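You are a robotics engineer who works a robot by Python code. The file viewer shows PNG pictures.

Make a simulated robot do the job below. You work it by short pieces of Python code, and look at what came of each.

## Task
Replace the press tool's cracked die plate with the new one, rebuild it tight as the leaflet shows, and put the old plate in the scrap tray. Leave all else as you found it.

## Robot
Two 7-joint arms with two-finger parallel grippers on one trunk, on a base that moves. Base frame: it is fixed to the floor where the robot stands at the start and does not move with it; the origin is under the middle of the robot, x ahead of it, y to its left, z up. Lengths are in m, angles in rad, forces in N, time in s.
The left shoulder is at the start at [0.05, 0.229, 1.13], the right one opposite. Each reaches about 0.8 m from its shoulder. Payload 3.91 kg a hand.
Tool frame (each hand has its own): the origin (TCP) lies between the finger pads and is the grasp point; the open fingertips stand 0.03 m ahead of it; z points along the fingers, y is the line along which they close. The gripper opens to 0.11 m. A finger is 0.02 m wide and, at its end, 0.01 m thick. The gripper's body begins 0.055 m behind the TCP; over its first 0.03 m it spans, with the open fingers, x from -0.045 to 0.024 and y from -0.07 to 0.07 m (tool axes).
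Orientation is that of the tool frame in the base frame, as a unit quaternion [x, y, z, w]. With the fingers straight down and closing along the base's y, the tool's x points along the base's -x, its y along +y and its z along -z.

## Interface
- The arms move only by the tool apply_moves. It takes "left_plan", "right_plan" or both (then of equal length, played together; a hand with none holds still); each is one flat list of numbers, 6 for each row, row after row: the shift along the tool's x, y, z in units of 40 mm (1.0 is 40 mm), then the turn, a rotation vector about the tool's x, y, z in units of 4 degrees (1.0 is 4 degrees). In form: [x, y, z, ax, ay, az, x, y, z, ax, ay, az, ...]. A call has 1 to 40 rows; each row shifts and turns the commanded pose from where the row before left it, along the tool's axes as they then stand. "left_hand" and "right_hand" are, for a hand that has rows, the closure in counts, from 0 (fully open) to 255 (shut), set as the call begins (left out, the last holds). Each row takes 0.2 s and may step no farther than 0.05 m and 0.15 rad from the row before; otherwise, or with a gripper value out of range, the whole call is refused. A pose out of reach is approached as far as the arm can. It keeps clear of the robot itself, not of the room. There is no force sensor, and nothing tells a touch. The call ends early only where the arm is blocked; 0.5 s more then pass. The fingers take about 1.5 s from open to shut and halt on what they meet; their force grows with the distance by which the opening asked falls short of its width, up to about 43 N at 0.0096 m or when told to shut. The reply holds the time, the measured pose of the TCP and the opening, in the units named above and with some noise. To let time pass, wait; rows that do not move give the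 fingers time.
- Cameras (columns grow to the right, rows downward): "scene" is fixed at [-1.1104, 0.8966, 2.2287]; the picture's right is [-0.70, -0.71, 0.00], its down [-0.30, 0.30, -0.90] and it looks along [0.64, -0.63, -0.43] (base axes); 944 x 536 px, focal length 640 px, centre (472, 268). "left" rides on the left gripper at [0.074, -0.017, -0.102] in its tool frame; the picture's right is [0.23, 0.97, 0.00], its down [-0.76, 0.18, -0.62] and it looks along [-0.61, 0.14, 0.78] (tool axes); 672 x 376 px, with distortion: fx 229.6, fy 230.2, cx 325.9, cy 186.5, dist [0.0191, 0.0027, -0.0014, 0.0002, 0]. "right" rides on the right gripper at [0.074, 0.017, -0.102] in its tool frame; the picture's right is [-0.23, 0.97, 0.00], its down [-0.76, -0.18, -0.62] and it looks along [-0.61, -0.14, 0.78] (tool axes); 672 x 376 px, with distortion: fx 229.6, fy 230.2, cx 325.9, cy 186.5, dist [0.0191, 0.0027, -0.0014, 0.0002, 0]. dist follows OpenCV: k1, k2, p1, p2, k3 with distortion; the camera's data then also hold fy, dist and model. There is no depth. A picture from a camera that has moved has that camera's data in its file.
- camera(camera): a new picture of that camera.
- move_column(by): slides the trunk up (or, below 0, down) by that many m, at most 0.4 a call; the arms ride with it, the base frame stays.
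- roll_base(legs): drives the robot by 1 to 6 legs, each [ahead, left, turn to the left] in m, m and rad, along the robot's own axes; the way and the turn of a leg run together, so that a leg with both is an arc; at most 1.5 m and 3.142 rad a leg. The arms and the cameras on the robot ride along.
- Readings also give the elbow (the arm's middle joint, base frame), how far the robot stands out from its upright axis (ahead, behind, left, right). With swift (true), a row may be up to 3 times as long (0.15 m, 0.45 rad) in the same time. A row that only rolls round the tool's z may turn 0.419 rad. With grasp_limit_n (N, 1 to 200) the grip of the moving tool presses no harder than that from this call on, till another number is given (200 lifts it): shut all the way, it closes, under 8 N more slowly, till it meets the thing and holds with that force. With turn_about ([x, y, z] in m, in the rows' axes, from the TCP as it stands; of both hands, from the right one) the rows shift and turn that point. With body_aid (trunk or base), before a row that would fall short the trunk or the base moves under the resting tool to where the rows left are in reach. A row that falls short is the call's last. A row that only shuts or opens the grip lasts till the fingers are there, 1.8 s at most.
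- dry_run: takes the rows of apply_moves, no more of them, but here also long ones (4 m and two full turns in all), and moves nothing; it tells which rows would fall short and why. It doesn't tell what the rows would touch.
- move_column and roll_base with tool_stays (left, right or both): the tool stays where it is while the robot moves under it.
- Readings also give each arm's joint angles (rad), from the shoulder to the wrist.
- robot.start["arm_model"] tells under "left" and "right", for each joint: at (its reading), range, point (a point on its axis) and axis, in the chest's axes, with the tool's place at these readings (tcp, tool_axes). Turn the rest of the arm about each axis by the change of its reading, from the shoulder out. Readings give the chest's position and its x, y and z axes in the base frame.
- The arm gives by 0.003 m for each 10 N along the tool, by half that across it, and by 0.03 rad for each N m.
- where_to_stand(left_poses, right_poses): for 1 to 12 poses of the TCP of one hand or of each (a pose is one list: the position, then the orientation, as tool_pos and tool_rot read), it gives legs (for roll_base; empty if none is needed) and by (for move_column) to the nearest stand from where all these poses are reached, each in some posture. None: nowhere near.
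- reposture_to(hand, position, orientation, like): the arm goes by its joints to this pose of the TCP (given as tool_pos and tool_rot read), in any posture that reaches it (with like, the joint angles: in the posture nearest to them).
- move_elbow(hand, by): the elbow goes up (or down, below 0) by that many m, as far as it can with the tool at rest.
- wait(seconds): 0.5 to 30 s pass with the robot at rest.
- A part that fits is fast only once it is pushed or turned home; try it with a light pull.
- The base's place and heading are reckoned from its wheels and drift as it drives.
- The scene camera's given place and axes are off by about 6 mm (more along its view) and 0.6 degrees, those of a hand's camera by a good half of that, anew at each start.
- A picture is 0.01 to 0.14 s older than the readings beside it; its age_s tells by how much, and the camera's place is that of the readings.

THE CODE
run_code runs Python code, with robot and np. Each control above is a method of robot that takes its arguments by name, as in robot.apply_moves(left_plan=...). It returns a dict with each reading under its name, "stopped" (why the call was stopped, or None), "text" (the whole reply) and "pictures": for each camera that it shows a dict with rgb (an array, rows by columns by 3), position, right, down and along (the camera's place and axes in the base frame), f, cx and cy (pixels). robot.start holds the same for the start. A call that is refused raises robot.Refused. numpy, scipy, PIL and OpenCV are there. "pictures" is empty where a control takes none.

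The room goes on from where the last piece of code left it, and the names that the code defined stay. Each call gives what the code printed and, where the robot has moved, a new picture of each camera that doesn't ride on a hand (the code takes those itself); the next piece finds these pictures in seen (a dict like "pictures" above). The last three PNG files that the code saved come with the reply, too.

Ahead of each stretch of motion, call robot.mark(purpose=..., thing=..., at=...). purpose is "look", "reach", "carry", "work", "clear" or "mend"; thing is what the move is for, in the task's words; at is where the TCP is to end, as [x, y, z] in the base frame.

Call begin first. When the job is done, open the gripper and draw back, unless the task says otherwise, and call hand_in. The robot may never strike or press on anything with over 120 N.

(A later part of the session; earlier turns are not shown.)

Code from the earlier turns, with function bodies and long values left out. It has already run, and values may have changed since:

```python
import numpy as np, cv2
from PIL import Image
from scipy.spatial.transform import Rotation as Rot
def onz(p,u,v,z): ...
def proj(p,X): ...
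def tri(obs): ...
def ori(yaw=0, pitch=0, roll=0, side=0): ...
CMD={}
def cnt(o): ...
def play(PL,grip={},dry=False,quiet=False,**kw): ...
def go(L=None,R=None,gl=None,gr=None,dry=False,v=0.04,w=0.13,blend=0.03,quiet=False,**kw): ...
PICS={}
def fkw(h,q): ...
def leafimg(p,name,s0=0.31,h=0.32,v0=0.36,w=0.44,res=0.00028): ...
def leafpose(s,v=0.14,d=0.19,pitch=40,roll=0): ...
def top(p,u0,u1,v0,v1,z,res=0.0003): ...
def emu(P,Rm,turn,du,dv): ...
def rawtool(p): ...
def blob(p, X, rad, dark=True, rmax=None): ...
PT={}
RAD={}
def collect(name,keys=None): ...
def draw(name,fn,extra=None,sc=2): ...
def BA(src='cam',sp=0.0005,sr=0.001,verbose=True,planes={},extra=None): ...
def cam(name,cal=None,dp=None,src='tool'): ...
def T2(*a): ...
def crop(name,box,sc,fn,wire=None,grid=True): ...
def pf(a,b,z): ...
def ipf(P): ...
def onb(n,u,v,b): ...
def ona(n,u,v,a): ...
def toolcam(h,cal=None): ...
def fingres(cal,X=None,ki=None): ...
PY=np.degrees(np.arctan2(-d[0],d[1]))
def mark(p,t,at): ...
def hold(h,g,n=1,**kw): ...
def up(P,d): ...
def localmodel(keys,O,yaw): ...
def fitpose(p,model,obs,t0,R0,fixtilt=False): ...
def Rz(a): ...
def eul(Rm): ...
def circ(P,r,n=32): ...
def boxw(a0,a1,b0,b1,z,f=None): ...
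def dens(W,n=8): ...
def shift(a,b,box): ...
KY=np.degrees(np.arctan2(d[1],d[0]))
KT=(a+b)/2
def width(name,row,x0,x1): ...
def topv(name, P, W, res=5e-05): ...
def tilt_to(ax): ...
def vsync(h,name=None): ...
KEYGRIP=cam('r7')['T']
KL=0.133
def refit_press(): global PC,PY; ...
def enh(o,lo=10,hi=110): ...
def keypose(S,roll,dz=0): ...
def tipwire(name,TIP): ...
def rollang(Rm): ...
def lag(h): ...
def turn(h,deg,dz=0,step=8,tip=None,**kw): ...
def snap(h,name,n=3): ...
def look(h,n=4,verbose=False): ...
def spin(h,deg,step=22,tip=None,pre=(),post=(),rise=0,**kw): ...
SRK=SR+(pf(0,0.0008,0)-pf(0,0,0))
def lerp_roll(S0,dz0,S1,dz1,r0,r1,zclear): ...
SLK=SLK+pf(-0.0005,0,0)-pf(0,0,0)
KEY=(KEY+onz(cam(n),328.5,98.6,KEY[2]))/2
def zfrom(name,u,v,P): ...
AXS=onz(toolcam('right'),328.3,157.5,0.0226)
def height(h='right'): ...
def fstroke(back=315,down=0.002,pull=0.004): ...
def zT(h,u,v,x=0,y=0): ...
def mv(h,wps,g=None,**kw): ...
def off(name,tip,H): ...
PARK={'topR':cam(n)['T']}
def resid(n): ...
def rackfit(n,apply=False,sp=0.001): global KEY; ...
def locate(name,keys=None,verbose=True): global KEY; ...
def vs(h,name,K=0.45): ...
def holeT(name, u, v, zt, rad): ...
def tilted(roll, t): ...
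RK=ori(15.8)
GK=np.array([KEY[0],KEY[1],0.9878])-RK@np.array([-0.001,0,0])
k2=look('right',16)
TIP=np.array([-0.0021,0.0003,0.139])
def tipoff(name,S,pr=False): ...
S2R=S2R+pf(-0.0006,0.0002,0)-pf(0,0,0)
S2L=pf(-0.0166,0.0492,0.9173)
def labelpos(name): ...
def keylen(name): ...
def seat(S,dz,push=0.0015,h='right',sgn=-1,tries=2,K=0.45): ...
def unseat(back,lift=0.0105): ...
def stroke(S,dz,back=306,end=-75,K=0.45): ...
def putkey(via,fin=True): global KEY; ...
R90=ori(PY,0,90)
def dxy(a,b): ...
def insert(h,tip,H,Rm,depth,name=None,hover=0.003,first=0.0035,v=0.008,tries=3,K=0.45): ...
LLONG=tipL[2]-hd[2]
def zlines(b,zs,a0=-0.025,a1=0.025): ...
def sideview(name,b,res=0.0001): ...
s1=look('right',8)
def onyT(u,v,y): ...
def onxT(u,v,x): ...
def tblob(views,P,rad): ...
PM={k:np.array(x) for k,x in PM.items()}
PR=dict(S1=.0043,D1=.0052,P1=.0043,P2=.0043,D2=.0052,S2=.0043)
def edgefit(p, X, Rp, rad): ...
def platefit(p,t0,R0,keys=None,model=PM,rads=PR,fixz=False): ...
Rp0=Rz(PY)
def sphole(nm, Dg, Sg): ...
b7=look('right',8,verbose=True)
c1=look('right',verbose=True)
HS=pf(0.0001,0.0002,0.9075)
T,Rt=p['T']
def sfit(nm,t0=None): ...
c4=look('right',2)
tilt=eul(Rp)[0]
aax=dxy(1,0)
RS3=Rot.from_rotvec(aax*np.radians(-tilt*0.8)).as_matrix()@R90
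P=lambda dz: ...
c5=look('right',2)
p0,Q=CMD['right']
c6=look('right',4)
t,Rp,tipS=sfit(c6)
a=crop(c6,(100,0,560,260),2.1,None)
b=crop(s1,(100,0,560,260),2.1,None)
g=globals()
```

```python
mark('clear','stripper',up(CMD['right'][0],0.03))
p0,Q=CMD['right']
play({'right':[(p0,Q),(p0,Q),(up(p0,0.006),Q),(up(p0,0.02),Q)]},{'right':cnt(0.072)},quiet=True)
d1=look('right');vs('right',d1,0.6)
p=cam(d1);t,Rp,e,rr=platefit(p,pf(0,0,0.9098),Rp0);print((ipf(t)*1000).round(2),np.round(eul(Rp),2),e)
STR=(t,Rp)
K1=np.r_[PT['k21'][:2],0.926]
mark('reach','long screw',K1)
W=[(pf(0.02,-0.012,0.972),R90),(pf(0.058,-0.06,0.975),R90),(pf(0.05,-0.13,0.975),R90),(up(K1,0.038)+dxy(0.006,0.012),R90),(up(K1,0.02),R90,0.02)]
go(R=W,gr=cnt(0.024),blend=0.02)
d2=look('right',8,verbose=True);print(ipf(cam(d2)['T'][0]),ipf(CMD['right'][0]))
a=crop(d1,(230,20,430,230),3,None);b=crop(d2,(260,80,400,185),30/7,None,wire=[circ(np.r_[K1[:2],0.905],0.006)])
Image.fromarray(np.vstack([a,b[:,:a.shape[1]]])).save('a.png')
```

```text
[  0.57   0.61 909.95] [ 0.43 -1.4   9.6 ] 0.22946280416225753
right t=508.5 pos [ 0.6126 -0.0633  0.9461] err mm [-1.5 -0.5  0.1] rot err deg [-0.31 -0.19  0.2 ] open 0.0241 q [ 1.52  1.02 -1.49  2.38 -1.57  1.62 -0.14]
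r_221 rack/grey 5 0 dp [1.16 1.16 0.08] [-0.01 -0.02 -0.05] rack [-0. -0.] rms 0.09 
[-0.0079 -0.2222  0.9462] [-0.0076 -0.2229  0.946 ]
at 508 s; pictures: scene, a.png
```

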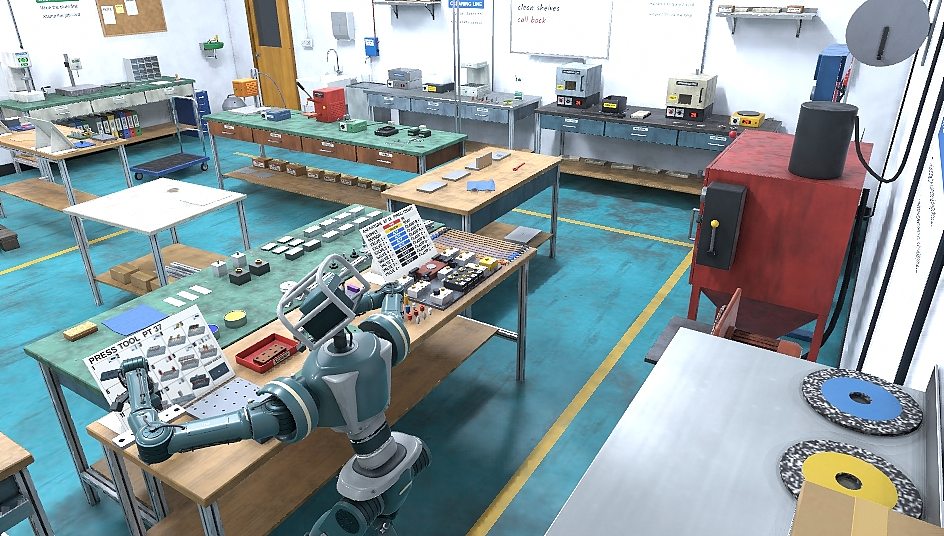

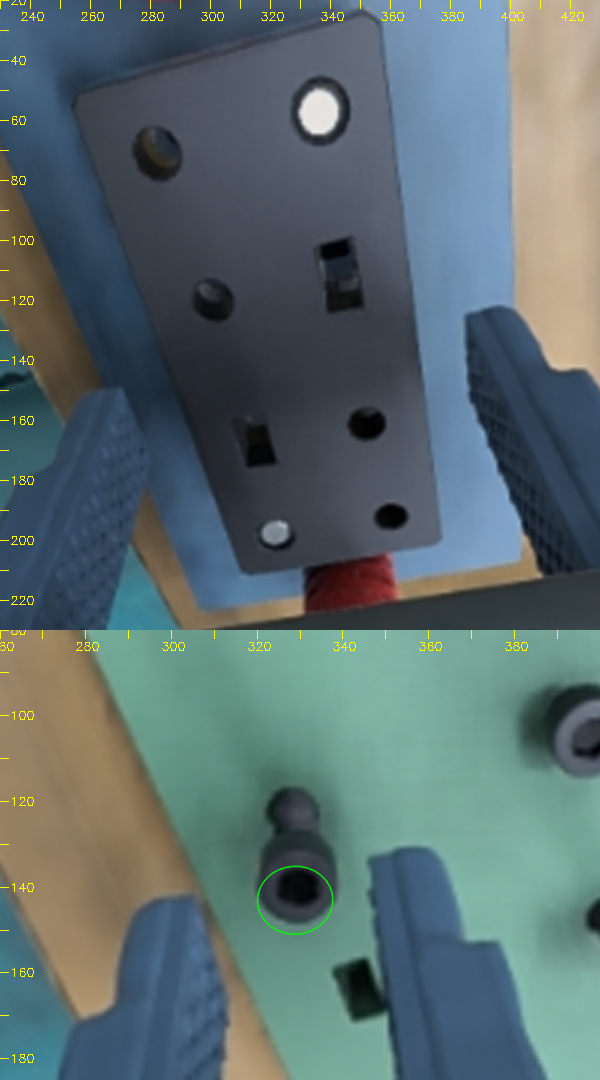

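```python
def headfit(nm,X0,zs=None,r=0.006):
    p=cam(nm);Y,rr,e=edgefit(p,X0,np.eye(3),r);return Y,rr,e
wire=[]
for k,z in (('k21',0.901),('k12',0.901),('k11',0.881),('k10',0.881)):
    wire+=[circ(np.r_[PT[k][:2],z],0.006),(circ(PT[k],0.004),(255,0,0))]
a=crop(d2,(290,40,470,190),5,None,wire=wire);b=crop(c1,(0,130,180,270),5,None,wire=wire)
Image.fromarray(np.vstack([a,b])).save('a.png')
```

```text
at 508 s; pictures: a.png
```

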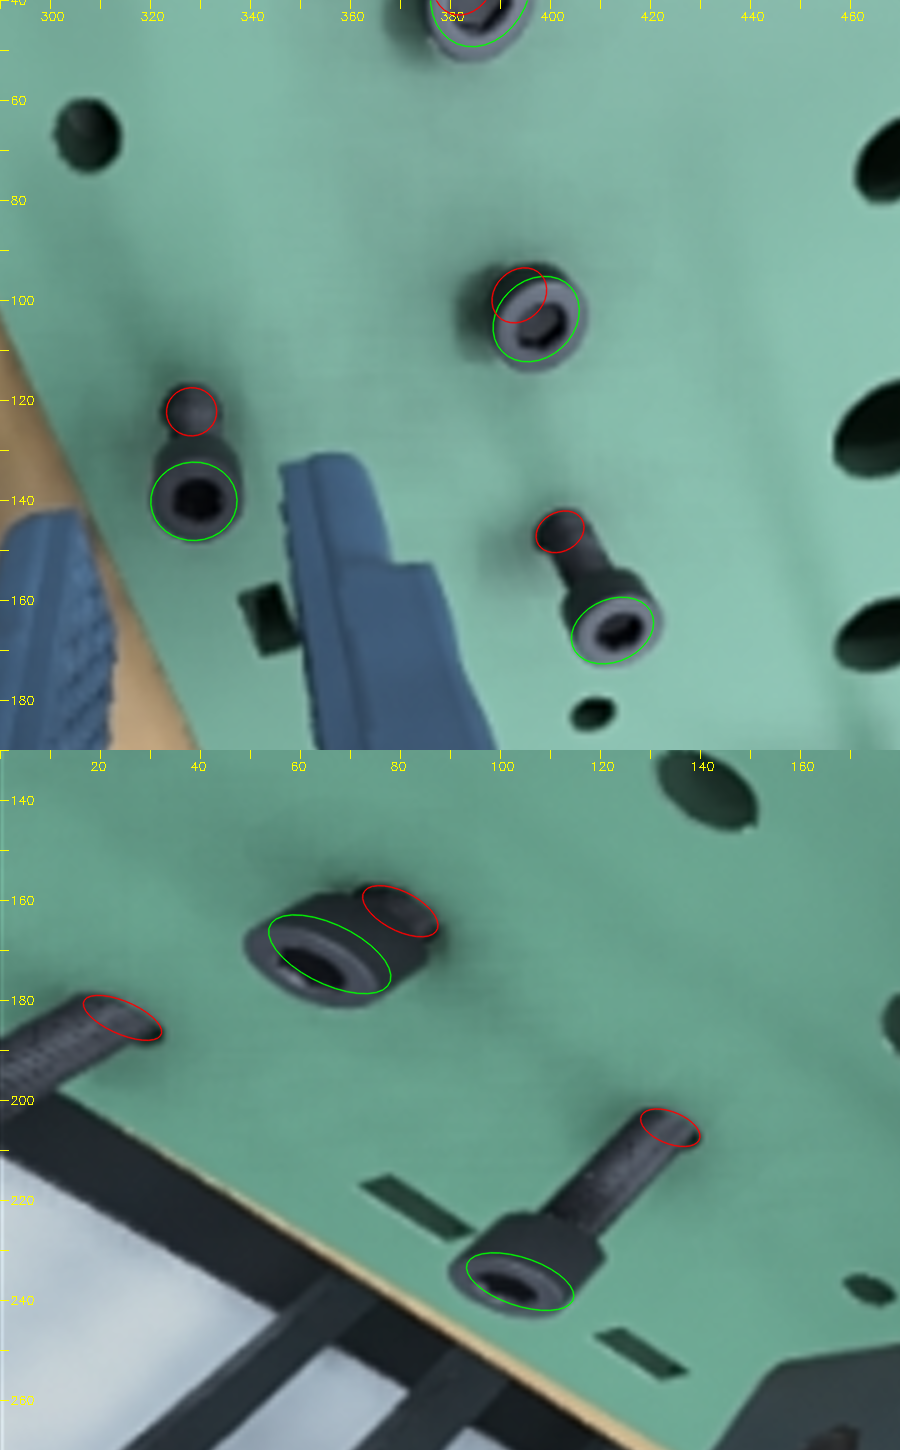

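```python
for k,o in (('k12',((d2,413.3,166.1),(c1,102.3,237.3))),('k11',((d2,397.7,105.0),(c1,63.3,172.8)))):
    X,r=tri([(cam(n),u,v) for n,u,v in o]);print(k,ipf(X),ipf(PT[k]),r)
print(ipf(onz(cam(d2),329.4,139.9,0.9035)))
print(LLONG, PARK, AXS)
```

```text
k12 [ 0.0496 -0.2572  0.9022] [ 0.0493 -0.2578  0.8707] [0.00011807271989889201, 0.00011807271989889723]
k11 [ 0.0438 -0.2162  0.8829] [ 0.0439 -0.2161  0.8707] [1.2846901328949922e-05, 1.2846901329040579e-05]
[-0.0069 -0.2214  0.9035]
0.053491099146408025 {'topR': (array([ 0.6503, -0.0105,  0.9051]), array([[-0.9865, -0.1637,  0.0027],
       [-0.1637,  0.9865, -0.0061],
       [-0.0017, -0.0065, -1.    ]]))} [-0.0003  0.      0.0226]
at 508 s; pictures: none, as the robot has not moved
```

```python
Hd=onz(cam(d2),329.4,139.9,0.9022);print(ipf(Hd))
vs('right',d2,0.5)
K1=up(Hd,0.0212)
mark('reach','long screw',K1)
mv('right',[(K1,R90,0.012)],quiet=True)
hold('right',255)
d3=look('right');T,Rt=cam(d3)['T'];print(Rt.T@(Hd-T))
tipL=Rt.T@(Hd-T)+[0,0,0.0535];tipL[1]=0
HSR=pf(0.0163,-0.0488,0.9098)
mark('carry','long screw',up(HSR,-0.04)-R90@tipL)
p0,Q=CMD['right']
W=[(up(p0,0.03),Q,0.012),(up(p0,0.07)+dxy(0.01,0.015),Q),(pf(0.05,-0.12,1.005),R90),(pf(0.05,-0.07,1.005),R90),(up(HSR,0.018)-R90@tipL+dxy(0.004,-0.002),R90),(up(HSR,0.007)-R90@tipL,R90,0.01)]
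mv('right',W,blend=0.012)
d4=look('right',8,verbose=True);T,Rt=cam(d4)['T'];off(d4,tipL,HSR)
Fr=Rt@np.diag([1,-1,-1.])
def scw(nm,tip,L=0.0535,r=0.0039):
    T,Rt=cam(nm)['T'];return [circ(T+Rt@tip,r),circ(T+Rt@(tip-[0,0,L]),0.006)]
a=crop(d3,(290,80,370,180),8,None,wire=scw(d3,tipL));b=crop(d4,(290,80,370,180),8,None,wire=scw(d4,tipL)+[(circ(HSR,0.0044),(255,0,0))])
Image.fromarray(np.hstack([a,b])).save('a.png')
```

```text
[-0.007  -0.222   0.9022]
right t=510.5 pos [ 0.6139 -0.063   0.9225] err mm [-0.8 -1.2 -0.9] rot err deg [0.06 0.25 0.03] open 0.0117 q [ 1.52  1.03 -1.57  2.37 -1.61  1.56 -0.15]
[0.0002 0.0004 0.0201]
right t=513.0 pos [0.6081 0.1107 0.9898] err mm [-1.8 -2.  -0.6] rot err deg [-0.16 -0.01  0.03] open 0.012 q [ 1.68  0.38 -1.49  1.99 -1.44  1.64  0.13]
r_223 rack/grey 1 3 dp [ 1.43  1.12 -0.24] [ 0.04 -0.02 -0.03] rack [ 0. -0.] rms 0.05 
r_223 off mm [-0.53 -0.99  6.11]
at 513 s; pictures: scene, a.png
```

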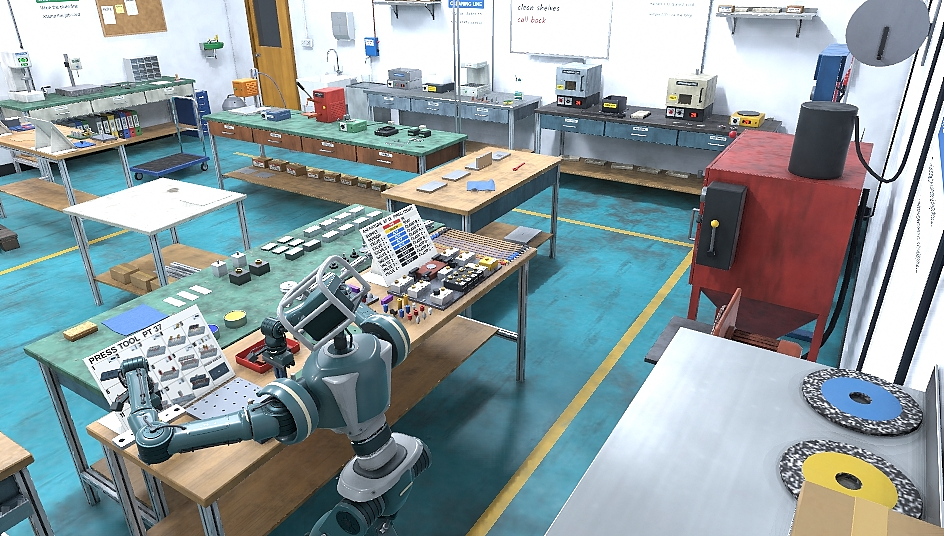

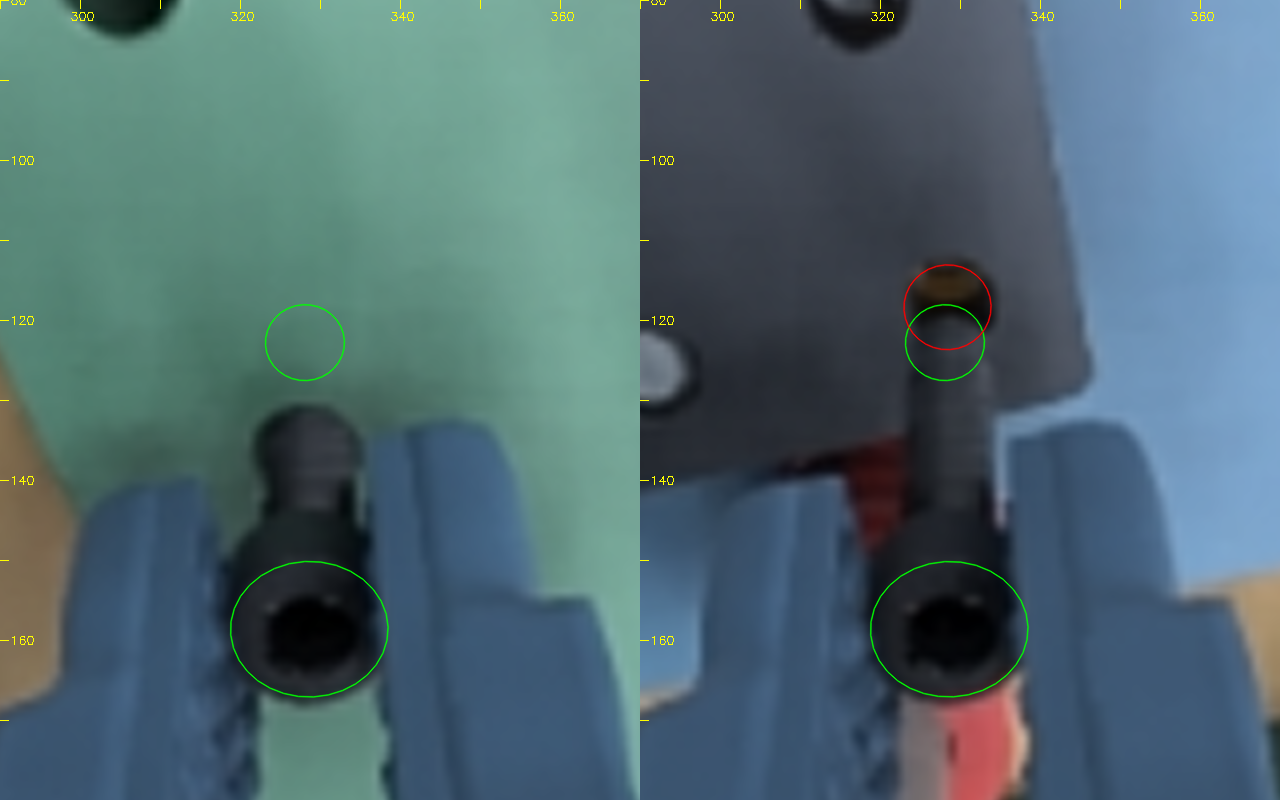

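```python
def zoom(nm,box,sc,wire=None,gam=0.55,fn=None):
    im=PICS[nm]['rgb'];x0,y0,x1,y1=box;sub=im[y0:y1,x0:x1].astype(float);lo,hi=np.percentile(sub,0.5),np.percentile(sub,97)
    PICS[nm]['rgb']=(np.clip((im.astype(float)-lo)/(hi-lo),0,1)**gam*255).astype(np.uint8)
    try: o=crop(nm,box,sc,fn,wire=wire)
    finally: PICS[nm]['rgb']=im
    return o
p=cam(d4)
for k in ('P1','P2','D2'):
    Y,rr,e=edgefit(p,pf(*PM[k][:2],0.9098),np.eye(3),PR[k]);print(k,(ipf(Y)*1000).round(2),round(rr*2000,1),round(e,2))
a=zoom(d4,(312,102,346,142),16);b=zoom(d4,(312,102,346,142),16,wire=scw(d4,tipL,r=0.0032)[:1]+[(circ(HSR,0.0044),(255,0,0))])
Image.fromarray(np.hstack([a,b])).save('a.png')
```

```text
P1 [-13.35  19.12 909.8 ] 9.1 0.08
P2 [ 14.75 -18.42 909.8 ] 9.1 0.06
D2 [-15.84 -48.74 909.8 ] 9.5 0.13
at 513 s; pictures: a.png
```

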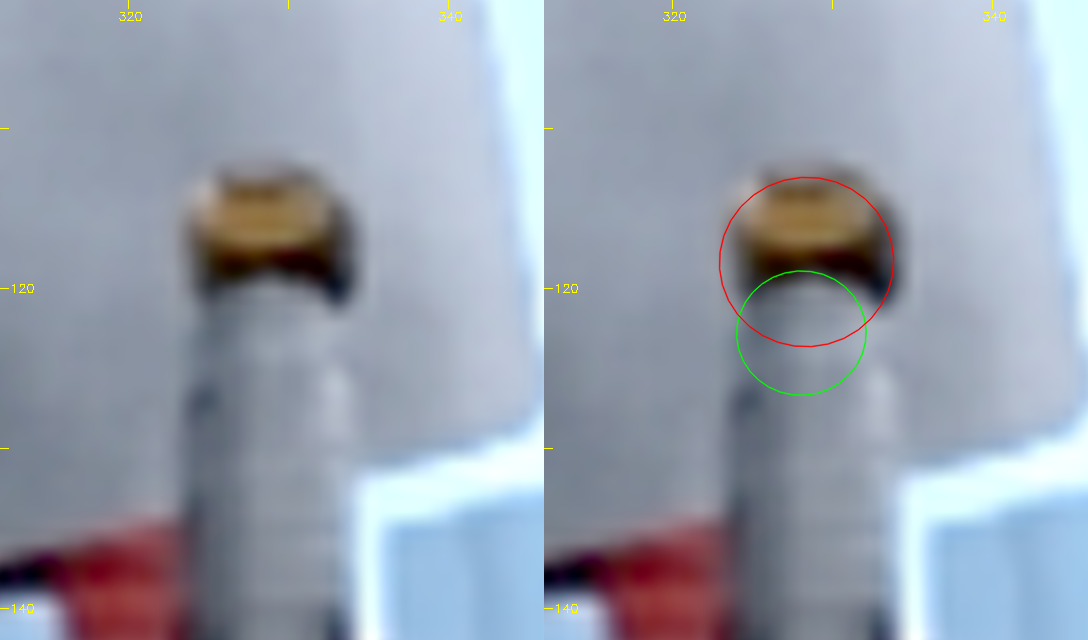

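```python
tipL=tipL+[-0.0003,0.0004,0];HSR=pf(0.0168,-0.0483,0.9098)
def headz(nm,tip,L):
    p=cam(nm);T,Rt=p['T'];X=T+Rt@(tip-[0,0,L])
    b=PICS[nm]['rgb'].astype(np.float32).mean(2);u,v=proj(p,X)[0];y,x=np.mgrid[:b.shape[0],:b.shape[1]]
    m=(x-u)**2+(y-v)**2<7.5**2;w=np.clip(np.percentile(b[m],55)-b,0,None)*m
    return np.round([(w*x).sum()/w.sum()-u,(w*y).sum()/w.sum()-v],1)
def feed(tip,H,Rm,depths,n,L=0.0535,lat=0.3):
    d=off(n,tip,H)
    for dd in depths:
        p0,Q=CMD['right'];e=-dxy(d[0],d[1])/1000*lat
        mv('right',[(up(p0+e,(-dd-d[2])/1000),Q,0.006)],blend=0,quiet=True)
        n=look('right');d=off(n,tip,H);hz=headz(n,tip,L);print('   head shift px',hz,'CMD-true z %.1f'%((CMD['right'][0][2]-cam(n)['T'][0][2])*1000))
        if d[2]>-dd+2.2 or abs(hz).max()>2: return False,n
    return True,n
print(headz(d4,tipL,0.0535))
ok,d5=insert('right',tipL,HSR,R90,0.0035,name=d4,K=0.6,first=0.004);print(ok,headz(d5,tipL,0.0535))
if ok: ok,d5=feed(tipL,HSR,R90,[16,27,39],d5)
print(ok)
zoom(d5,(280,80,380,190),7,wire=scw(d5,tipL),fn='a.png');
```

```text
[-0.  -0.4]
r_223 off mm [-0.63 -1.79  6.11]
r_224 off mm [ 0.67 -0.5  -2.99]
True [-0.  -0.3]
r_224 off mm [ 0.67 -0.5  -2.99]
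r_225 off mm [  0.07   0.   -16.04]
   head shift px [-0.1 -0.5] CMD-true z -1.0
r_226 off mm [  0.18   0.31 -25.91]
   head shift px [-0.3 -0.1] CMD-true z -2.1
r_227 off mm [ -0.38  -0.21 -39.82]
   head shift px [0.1 0.7] CMD-true z -1.2
True
at 518 s; pictures: scene, a.png
```

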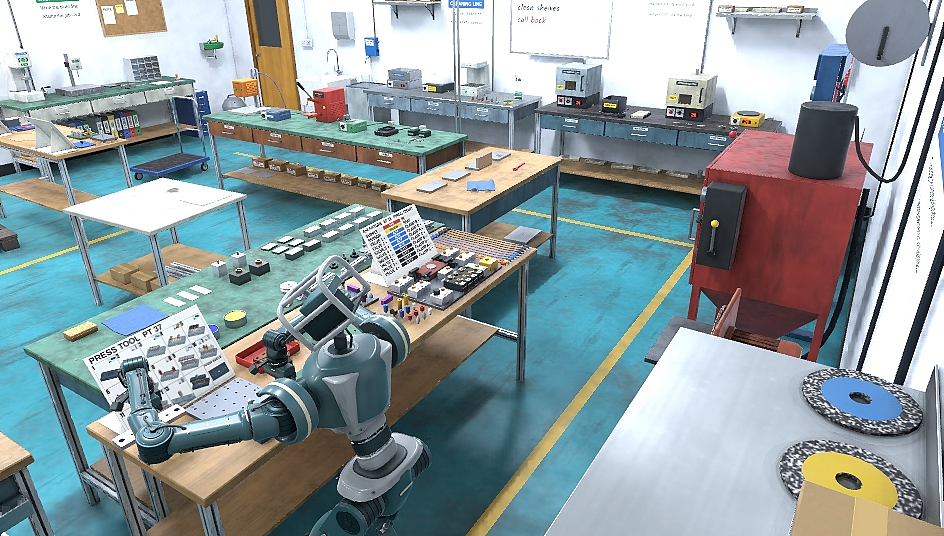

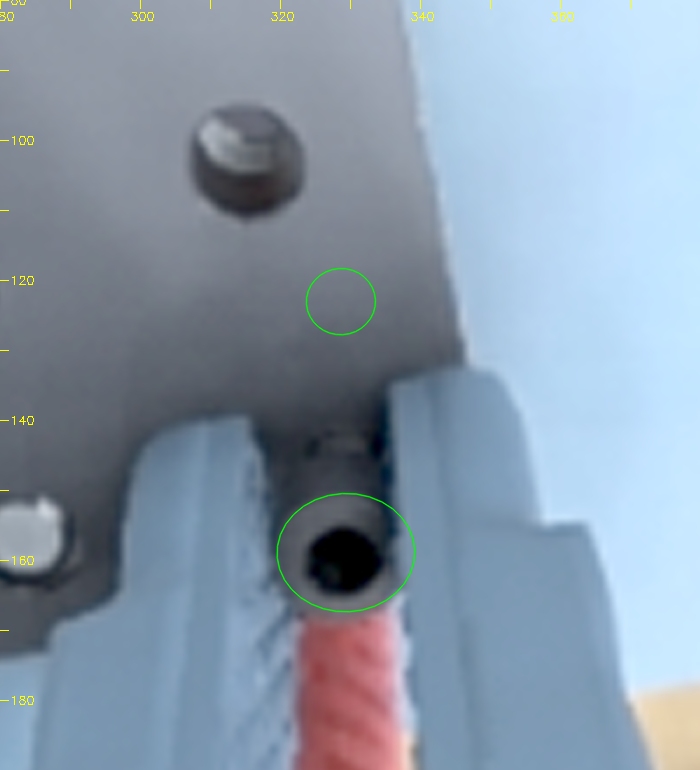

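```python
mark('clear','long screw',up(CMD['right'][0],0.03))
p0,Q=CMD['right']
Hd=pf(0.0496,-0.2572,0.9022);K2=up(Hd,0.0212)
play({'right':[(p0,Q),(p0,Q),(up(p0,0.004),Q),(up(p0,0.016),Q)]},{'right':cnt(0.024)},quiet=True)
d6=look('right',8);vs('right',d6,0.6)
mark('reach','long screw',K2)
W=[(pf(0.03,-0.05,0.975),R90),(pf(0.058,-0.075,0.978),R90),(pf(0.056,-0.16,0.975),R90),(up(K2,0.036)+dxy(0,0.012),R90),(up(K2,0.02),R90,0.02)]
go(R=W,blend=0.015)
e1=look('right',8,verbose=True);print(ipf(cam(e1)['T'][0]),ipf(CMD['right'][0]))
a=zoom(d6,(290,100,370,180),7,wire=[circ(pf(0.0163,-0.0485,0.9233),0.006)]);b=zoom(e1,(290,100,370,180),7,wire=[circ(Hd,0.006)],gam=0.8)
Image.fromarray(np.hstack([a,b])).save('a.png')
```

```text
right t=521.1 pos [ 0.6741 -0.0895  0.9446] err mm [-2.  -2.   1.2] rot err deg [0.06 0.25 0.03] open 0.0248 q [ 1.56  1.09 -1.53  2.19 -1.55  1.6  -0.39]
r_229 rack/grey 5 0 dp [0.72 0.99 0.22] [-0.01 -0.02 -0.05] rack [-0. -0.] rms 0.12 
[ 0.0481 -0.258   0.9448] [ 0.0496 -0.2572  0.9434]
at 521 s; pictures: scene, a.png
```

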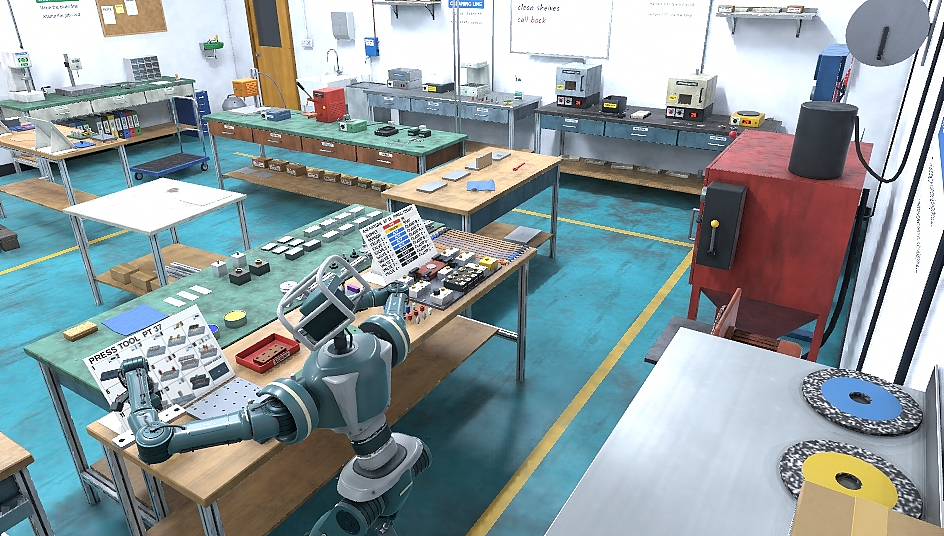

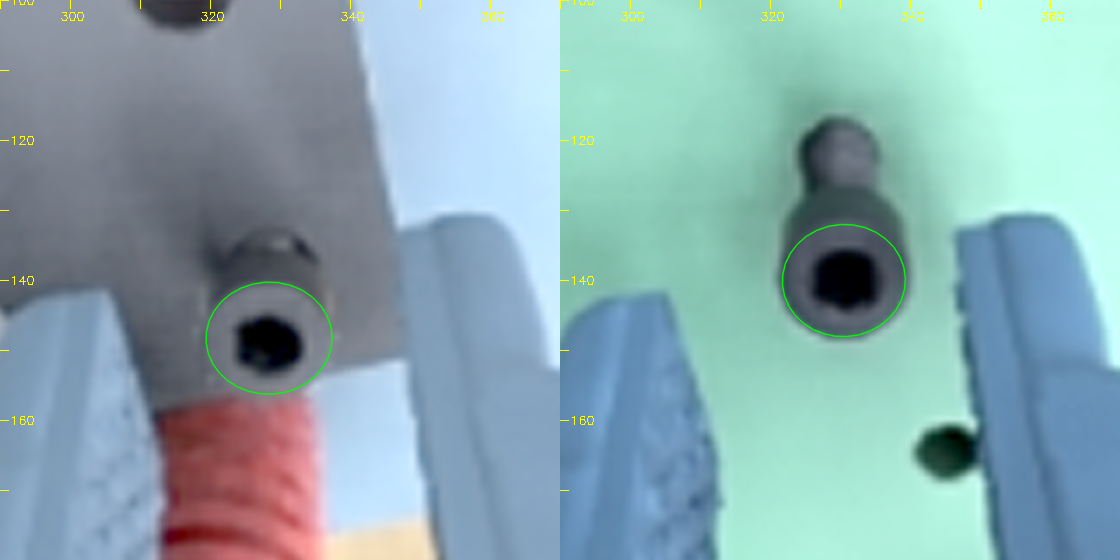

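```python
vs('right',e1,0.6)
mv('right',[(K2,R90,0.012)],quiet=True)
hold('right',255)
e2=look('right');T,Rt=cam(e2)['T'];print(Rt.T@(Hd-T))
tipL=Rt.T@(Hd-T)+[0,0,0.0535];tipL[1]=0.0004
HSL=pf(-0.0158,0.0494,0.9098)
mark('carry','long screw',up(HSL,-0.04)-R90@tipL)
p0,Q=CMD['right']
W=[(up(p0,0.03),Q,0.012),(up(p0,0.07)+dxy(0.0,0.015),Q),(pf(0.052,-0.12,1.007),R90),(pf(0.048,-0.04,1.007),R90),(up(HSL,0.02)-R90@tipL+dxy(0.006,-0.008),R90),(up(HSL,0.007)-R90@tipL,R90,0.01)]
mv('right',W,blend=0.012)
e3=look('right',8,verbose=True);off(e3,tipL,HSL);print(headz(e3,tipL,0.0535))
a=zoom(e3,(280,80,380,190),6);b=zoom(e3,(312,102,346,142),16.5,wire=scw(e3,tipL,r=0.0032)[:1]+[(circ(HSL,0.0044),(255,0,0))])
Image.fromarray(np.hstack([a,b])).save('a.png')
```

```text
right t=522.9 pos [ 0.6754 -0.0905  0.9234] err mm [-0.7 -3.   0. ] rot err deg [-0.1   0.24 -0.13] open 0.0115 q [ 1.52  1.09 -1.55  2.18 -1.61  1.56 -0.39]
[0.0013 0.0001 0.0213]
right t=526.1 pos [0.564  0.2044 0.9915] err mm [ 1.7  1.1 -0.1] rot err deg [ 0.09 -0.07  0.03] open 0.0115 q [ 1.7   0.04 -1.52  1.78 -1.43  1.6   0.25]
r_231 rack/grey 0 11 dp [-0.04  1.32  1.34] [ 0.01 -0.01 -0.12] rack [0. 0.] rms 0.07 
r_231 off mm [2.13 2.2  8.27]
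[-0.2 -0.5]
at 526 s; pictures: scene, a.png
```

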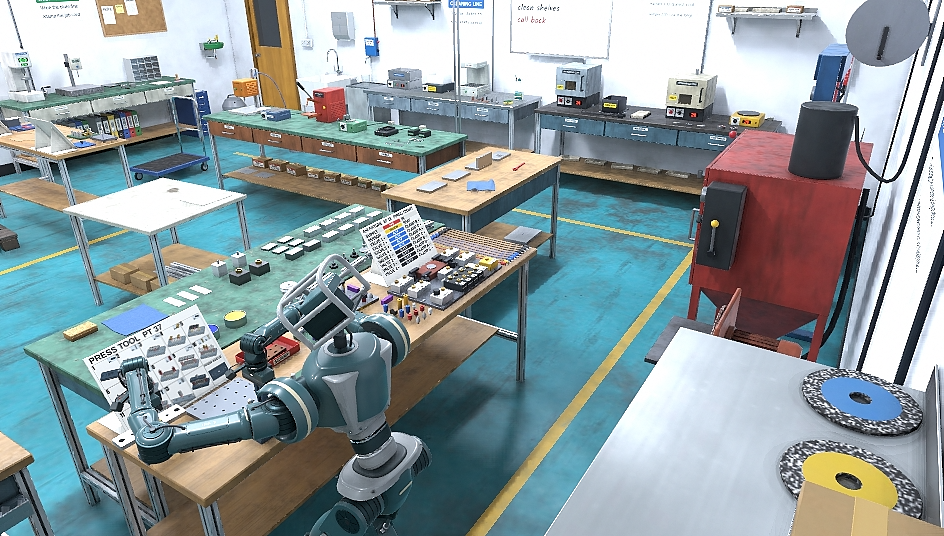

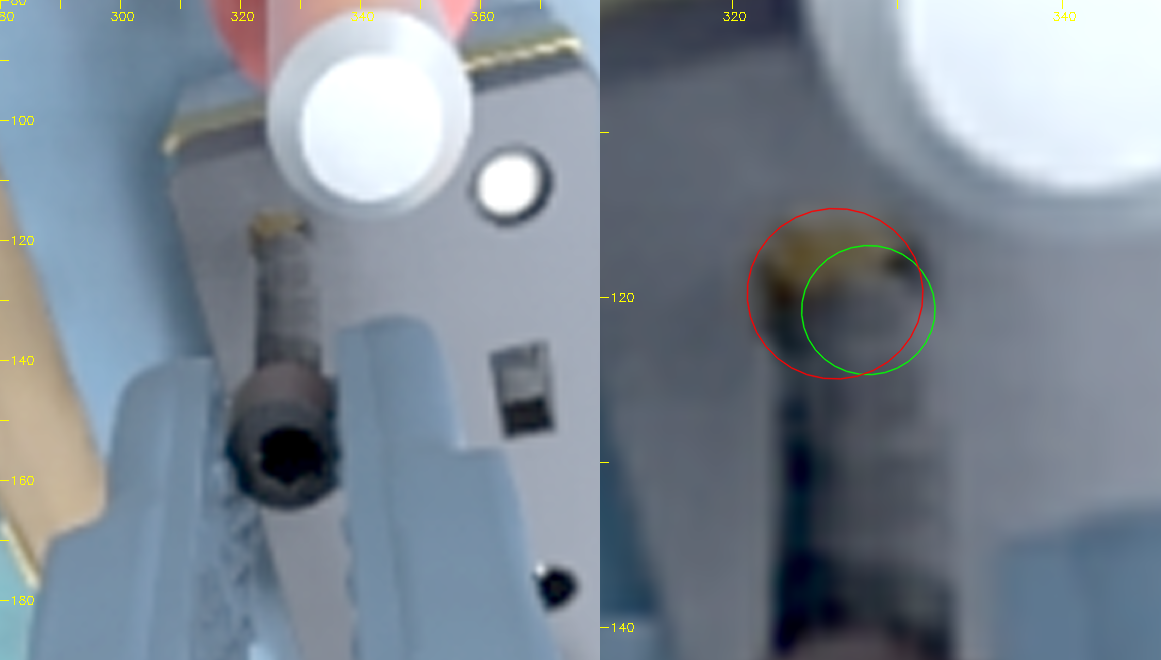

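```python
p=cam(e3)
for k in ('D1','P2'):
    Y,rr,e=edgefit(p,pf(*PM[k][:2],0.9098),np.eye(3),PR[k]);print(k,(ipf(Y)*1000).round(2),round(rr*2000,1),round(e,2))
headL=tipL-[0,0,0.0535]
tipL2=tipL+[-0.0013,-0.0003,0];HSL=pf(-0.0157,0.0492,0.9098)
ok,e4=insert('right',tipL2,HSL,R90,0.0035,name=e3,K=0.65,first=0.004);print(ok,headz(e4,tipL,0.0535))
zoom(e4,(280,80,380,190),7,wire=scw(e4,tipL2),fn='a.png');
```

```text
D1 [ 16.97  49.27 909.8 ] 10.0 0.11
P2 [ 14.94 -18.97 909.8 ] 8.4 0.06
r_231 off mm [1.72 1.1  8.27]
r_232 off mm [ 0.87 -0.19  1.79]
r_233 off mm [-0.61 -0.55 -4.6 ]
True [-0.  -0.2]
at 528 s; pictures: scene, a.png
```

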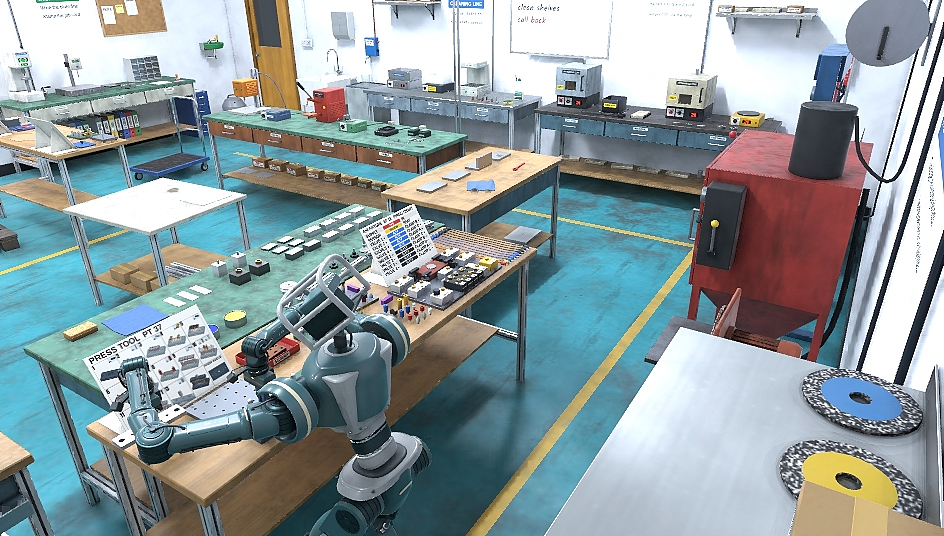

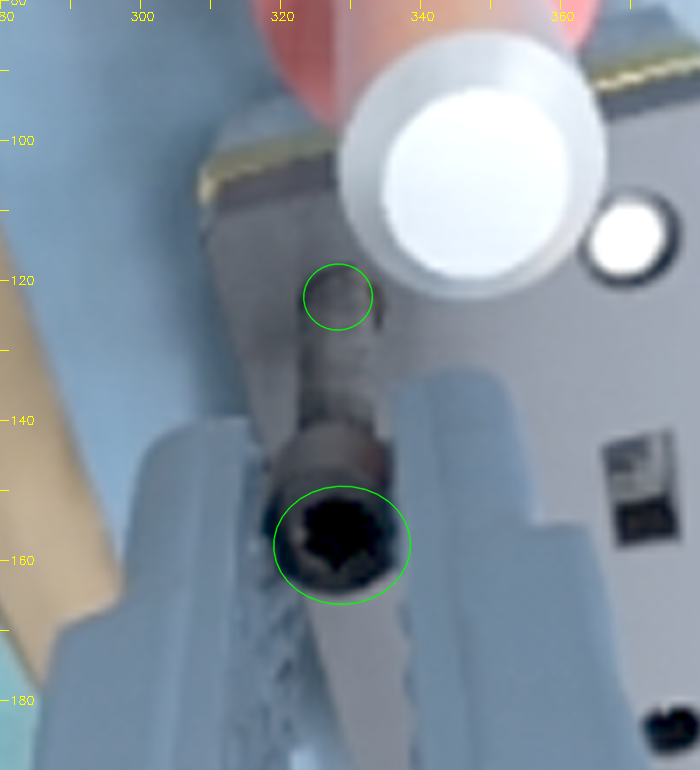

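```python
n=e4
for dd,f in ((16,0.4),(27,0.7),(38.6,1.0)):
    tp_=tipL2+f*(tipL-tipL2);d=off(n,tp_,HSL);p0,Q=CMD['right']
    mv('right',[(up(p0-dxy(d[0],d[1])/1000*0.45,(-dd-d[2])/1000),Q,0.006)],blend=0,quiet=True)
    n=look('right');d=off(n,tp_,HSL);print('   head shift px',headz(n,tipL,0.0535),'CMD-true z %.1f'%((CMD['right'][0][2]-cam(n)['T'][0][2])*1000))
    if d[2]>-dd+2.2: break
e5=n
zoom(e5,(280,80,380,190),7,wire=scw(e5,tipL),fn='a.png');
```

```text
r_233 off mm [-0.48 -0.03 -4.6 ]
r_234 off mm [ -0.92   0.37 -17.39]
   head shift px [-0.1 -0. ] CMD-true z 2.0
r_234 off mm [ -0.83   0.76 -17.39]
r_235 off mm [ -0.21   0.82 -26.26]
   head shift px [-0.  -0.1] CMD-true z 1.3
r_235 off mm [ -0.12   1.21 -26.26]
r_236 off mm [ -0.39  -0.05 -38.44]
   head shift px [-0. -0.] CMD-true z 1.1
at 531 s; pictures: scene, a.png
```

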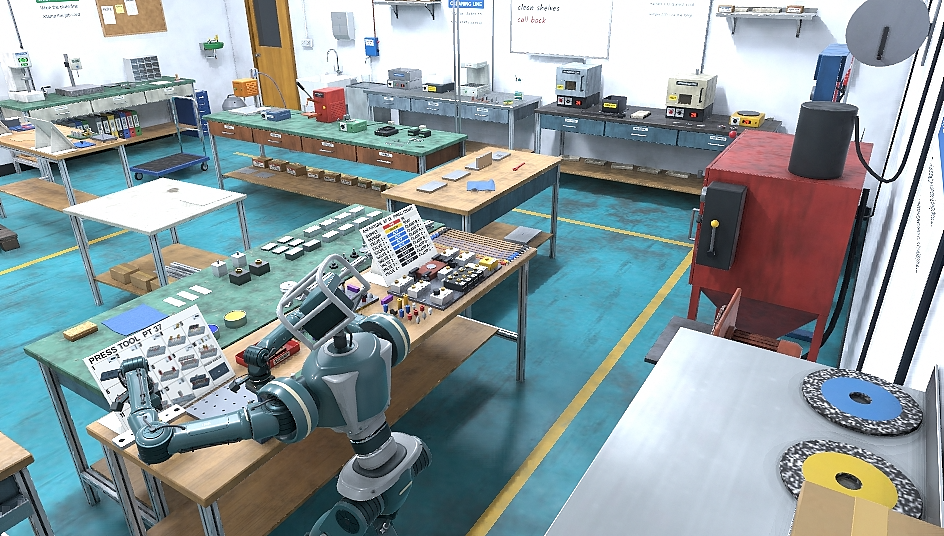

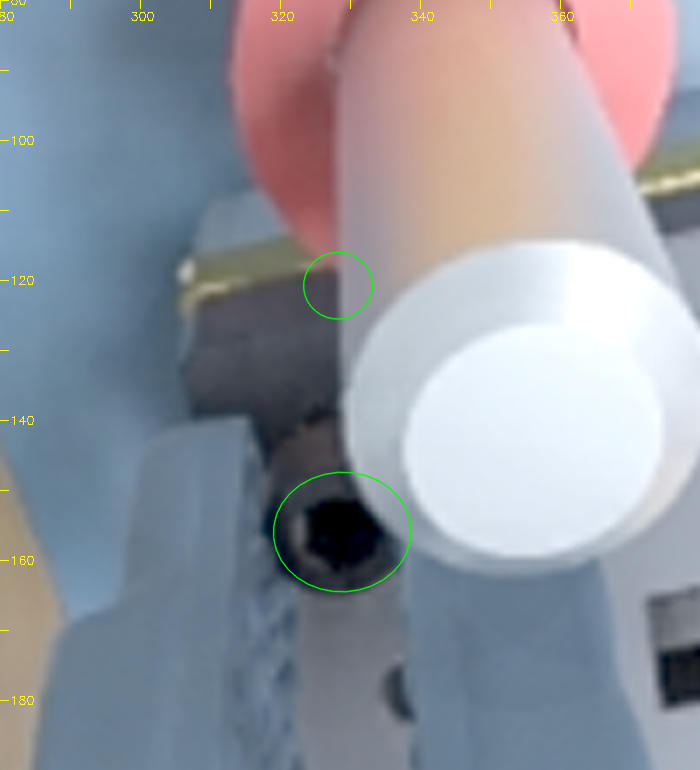

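```python
print('GK',GK,ipf(GK),'RK',eul(RK),'KEY',KEY,ipf(KEY),'KT',KT,'KY',KY,'TIP',TIP,'KL',KL)
print(KEYGRIP)
# pictures taken near the key
for nm in PICS:
    try:
        T,Rt=cam(nm)['T']
        if nm[0]!='l' and np.linalg.norm(T[:2]-KEY[:2])<0.03: print(nm,(ipf(T)-ipf(KEY)).round(4),round(T[2],4),np.round(eul(Rt),1))
    except Exception as ex: pass
```

```text
GK [ 0.749  -0.154   0.9878] [ 0.1109 -0.3345  0.9878] RK [-180.     0.  -164.2] KEY [ 0.75   -0.1537  0.8707] [ 0.1119 -0.3344  0.8707] KT [ 0.7501 -0.1513  0.989 ] KY 17.141063995158113 TIP [-0.0021  0.0003  0.1436] KL 0.133
(array([ 0.7495, -0.1516,  0.9851]), array([[-0.9614, -0.2752, -0.0069],
       [-0.2747,  0.9608, -0.0387],
       [ 0.0173, -0.0353, -0.9992]]))
r6 [0.0009 0.003  0.1636] 1.0343 [ 180.    -0.1 -162.3]
r7 [0.     0.0024 0.1145] 0.9851 [-178.   -1. -164.]
r_25 [-0.002  -0.0034  0.1417] 1.0124 [ 179.7   -0.4 -163.5]
r_26 [-0.0018 -0.0012  0.1348] 1.0054 [ 179.9    0.2 -163.5]
r_27 [-0.0018 -0.003   0.1194] 0.9901 [ 179.9    0.2 -163.5]
r_28 [-0.0015 -0.0028  0.119 ] 0.9897 [-179.9   -0.2 -163.5]
r_80 [0.0009 0.0017 0.1705] 1.0412 [ 179.9   -0.2 -163.4]
r_81 [-0.0014  0.      0.1168] 0.9875 [-179.6   -0.1 -164. ]
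r_82 [-0.0014 -0.      0.1165] 0.9872 [-179.6   -0.1 -164. ]
r_83 [-0.0007  0.001   0.1474] 1.0181 [-179.6   -0.1 -164. ]
r_132 [-0.0059  0.0002  0.1489] 1.0196 [ 179.9    0.1 -163.6]
r_133 [-0.0019 -0.0005  0.1421] 1.0128 [ 180.     0.3 -163.6]
r_134 [-0.003  -0.0014  0.1448] 1.0155 [ 180.     0.1 -163.5]
r_135 [-0.0013 -0.0012  0.1425] 1.0131 [ 180.     0.1 -163.5]
r_136 [-0.0013 -0.0007  0.1459] 1.0166 [ 179.9    0.1 -163.5]
r_137 [-0.0024 -0.0013  0.1395] 1.0102 [ 179.9    0.1 -163.5]
r_138 [-0.003  -0.0001  0.1226] 0.9933 [ 180.     0.1 -163.5]
at 531 s; pictures: none, as the robot has not moved
```

```python
mark('clear','long screw',up(CMD['right'][0],0.03))
p0,Q=CMD['right']
play({'right':[(p0,Q),(p0,Q),(up(p0,0.004),Q),(up(p0,0.016),Q),(up(p0+dxy(0.002,-0.008),0.028),Q)]},{'right':cnt(0.03)},quiet=True)
e6=look('right',12);vs('right',e6,0.6)
def hexfit(nm,X,af=0.0063,pr=True):
    p=cam(nm);g=np.log(p['rgb'].astype(np.float32).mean(2)+6)
    t=np.linspace(0,2*np.pi,72,endpoint=False);best=[]
    def sc(x):
        th=np.radians(x[2]+PY);rel=(t-th)%(np.pi/3)-np.pi/6;r=af/2*x[3]/np.cos(rel);c=X+dxy(x[0]/1000,x[1]/1000);o=0
        for f,s in ((0.82,-1),(1.18,1)):
            U=proj(p,c+np.c_[np.cos(t),np.sin(t),0*t]*(r*f)[:,None]).astype(np.float32);o=o+s*cv2.remap(g,U[None,:,0],U[None,:,1],cv2.INTER_CUBIC)
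        return -float(o.mean())
    from scipy.optimize import minimize
    x=min(([a,b,0,1] for a in np.arange(-2,2.1,0.5) for b in np.arange(-2.5,2.6,0.5)),key=sc)
    x=minimize(sc,x,method='Nelder-Mead',options=dict(initial_simplex=np.array(x)+np.r_[np.zeros((1,4)),np.diag([0.3,0.3,10,0.05])])).x
    # 6th harmonic of the edge radius
    c=X+dxy(x[0]/1000,x[1]/1000);rs=np.linspace(0.0022,0.0046,49)
    U=proj(p,(c+np.c_[np.cos(t),np.sin(t),0*t][:,None,:]*rs[None,:,None]).reshape(-1,3)).astype(np.float32).reshape(72,49,2)
    I=cv2.remap(p['rgb'].astype(np.float32).mean(2),U[...,0],U[...,1],cv2.INTER_CUBIC);I=(I-I[:,:6].mean())/(I[:,-6:].mean(1,keepdims=True).clip(I[:,:6].mean()+5)-I[:,:6].mean())
    r=(1-I.clip(0,1)).sum(1)*0.05;h=(r*np.exp(6j*t)).mean()*2;ang=(np.degrees(np.angle(h))/6-PY)%60
    if pr: print(nm,'centre',(ipf(c)*1000).round(2),'corner angle %.1f (fit %.1f) amp %.2f'%(ang,x[2]%60,abs(h)))
    return c,ang
def hexw(c,ang,af=0.0063): return np.array([c+dxy(np.cos(np.radians(ang+60*i)),np.sin(np.radians(ang+60*i)))*af/np.sqrt(3) for i in range(7)])
o=[]
for nm,X in ((d6,pf(0.0163,-0.0485,0.9236)),(e6,pf(0.0163,-0.0485,0.9236)),(e6,pf(-0.016,0.049,0.9236)),(e4,cam(e4)['T'][0]+cam(e4)['T'][1]@headL)):
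    c,ang=hexfit(nm,X);u,v=np.round(proj(cam(nm),c)[0]).astype(int)
    o.append(np.vstack([zoom(nm,(u-12,v-12,u+12,v+12),11),zoom(nm,(u-12,v-12,u+12,v+12),11,wire=[hexw(c,ang)])]))
Image.fromarray(np.hstack(o)).save('a.png')
GK=np.r_[KEY[:2],0.9878]+RK@np.array([0.001,0,0]);RK=ori(16.5)
mark('reach','hex key',GK)
W=[(pf(0.02,0.0,1.03),ori(PY,0,75)),(pf(0.07,-0.15,1.055),ori(PY,0,35)),(up(GK,0.066)+dxy(-0.004,0.02),RK),(up(GK,0.048),RK,0.02)]
go(R=W,gr=cnt(0.036),blend=0.025)
f1=look('right',6,verbose=True);print(ipf(cam(f1)['T'][0])-ipf(GK))
a=crop(f1,(230,60,430,230),3,None);b=crop('r_80',(230,60,430,230),3,None)
Image.fromarray(np.hstack([a,b])).save('b.png')
```

```text
r_228 centre [ 16.09 -48.98 923.6 ] corner angle 15.7 (fit 13.7) amp 0.09
r_237 centre [ 14.13 -49.49 923.6 ] corner angle 6.2 (fit 17.6) amp 0.05
r_237 centre [-16.05  49.25 923.6 ] corner angle 15.5 (fit 13.6) amp 0.08
r_233 centre [-16.29  50.28 958.71] corner angle 18.6 (fit 18.4) amp 0.16
right t=535.9 pos [ 0.748  -0.1557  1.0379] err mm [-1.  -1.7  2.1] rot err deg [0.   0.   0.18] open 0.0356 q [ 1.65  1.13 -1.35  1.87 -1.45  1.85 -2.43]
r_238 rack/grey 5 12 dp [-0.71 -0.28 -0.42] [-0.09  0.03 -0.12] rack [-0.07 -0.03] rms 0.08 
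[-0.002  -0.0017  0.0497]
at 536 s; pictures: scene, a.png, b.png
```

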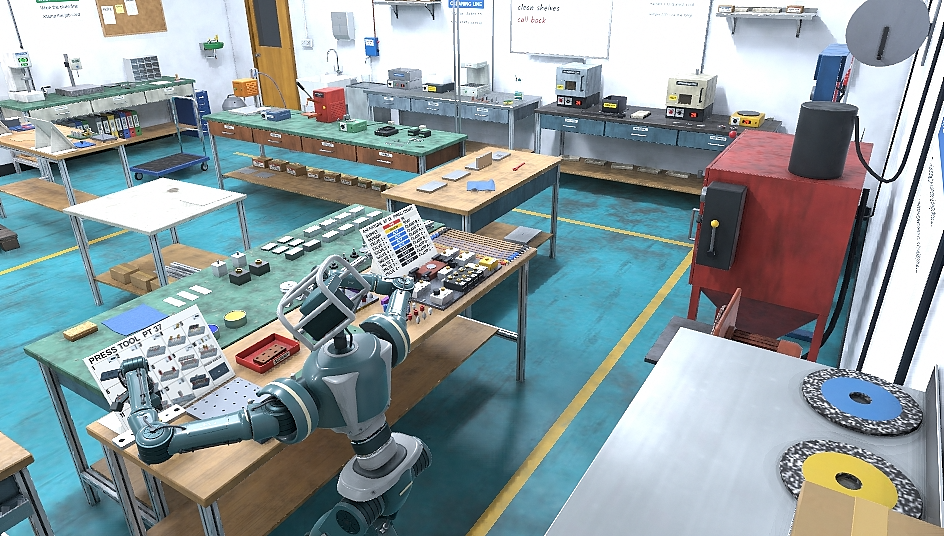

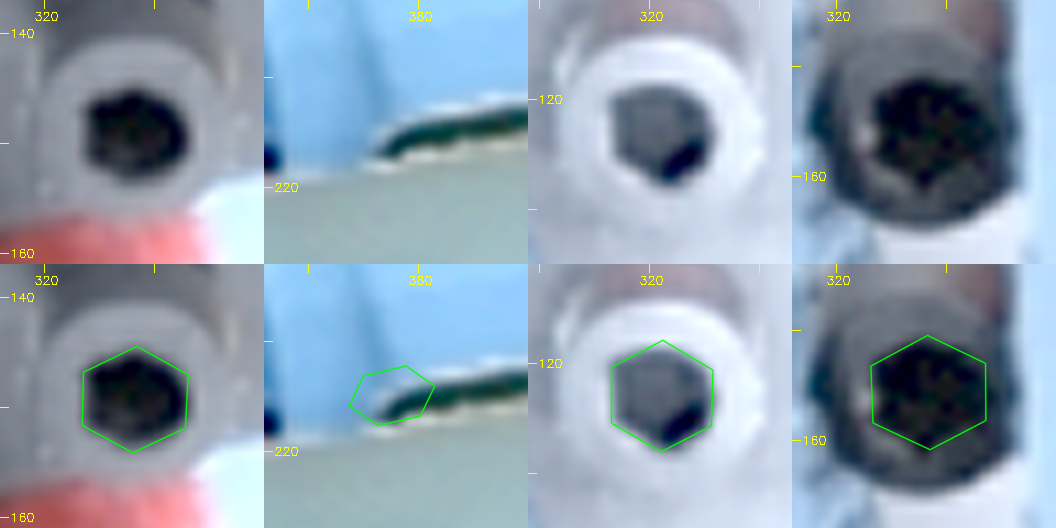

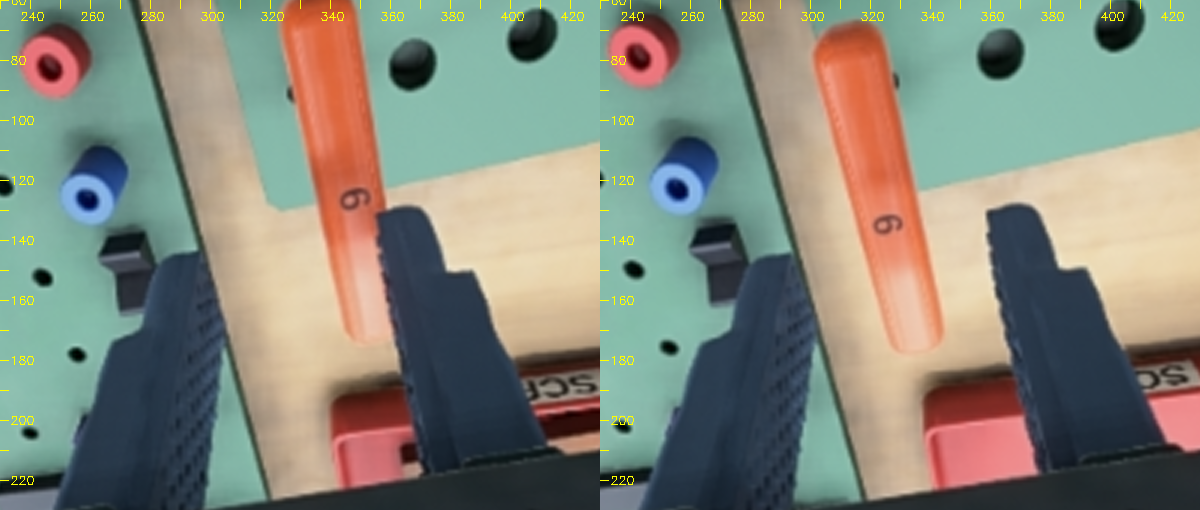

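```python
a=crop(f1,(310,50,380,180),7,None);b=crop('r_80',(290,55,360,185),7,None);c=crop('r_82',(290,80,360,210),7,None)
Image.fromarray(np.hstack([a,b,c])).save('a.png')
for nm,u,v in ((f1,347.6,126.2),('r_80',325.9,134.6)):
    X=onz(cam(nm),u,v,0.9888);print(nm,ipf(X)-ipf(KEY),RK.T@(X-KEY))
print(labelpos('r_82'),labelpos('r_83'),k2)
```

```text
r_238 [-0.0102  0.012   0.1181] [ 0.0086  0.0132 -0.1181]
r_80 [0.0001 0.0001 0.1181] [-0.0001  0.0001 -0.1181]
(330.0, 182.8, 0.989192545413971) (330.0, 182.8, 0.9998138546943665) r_83
at 536 s; pictures: a.png
```

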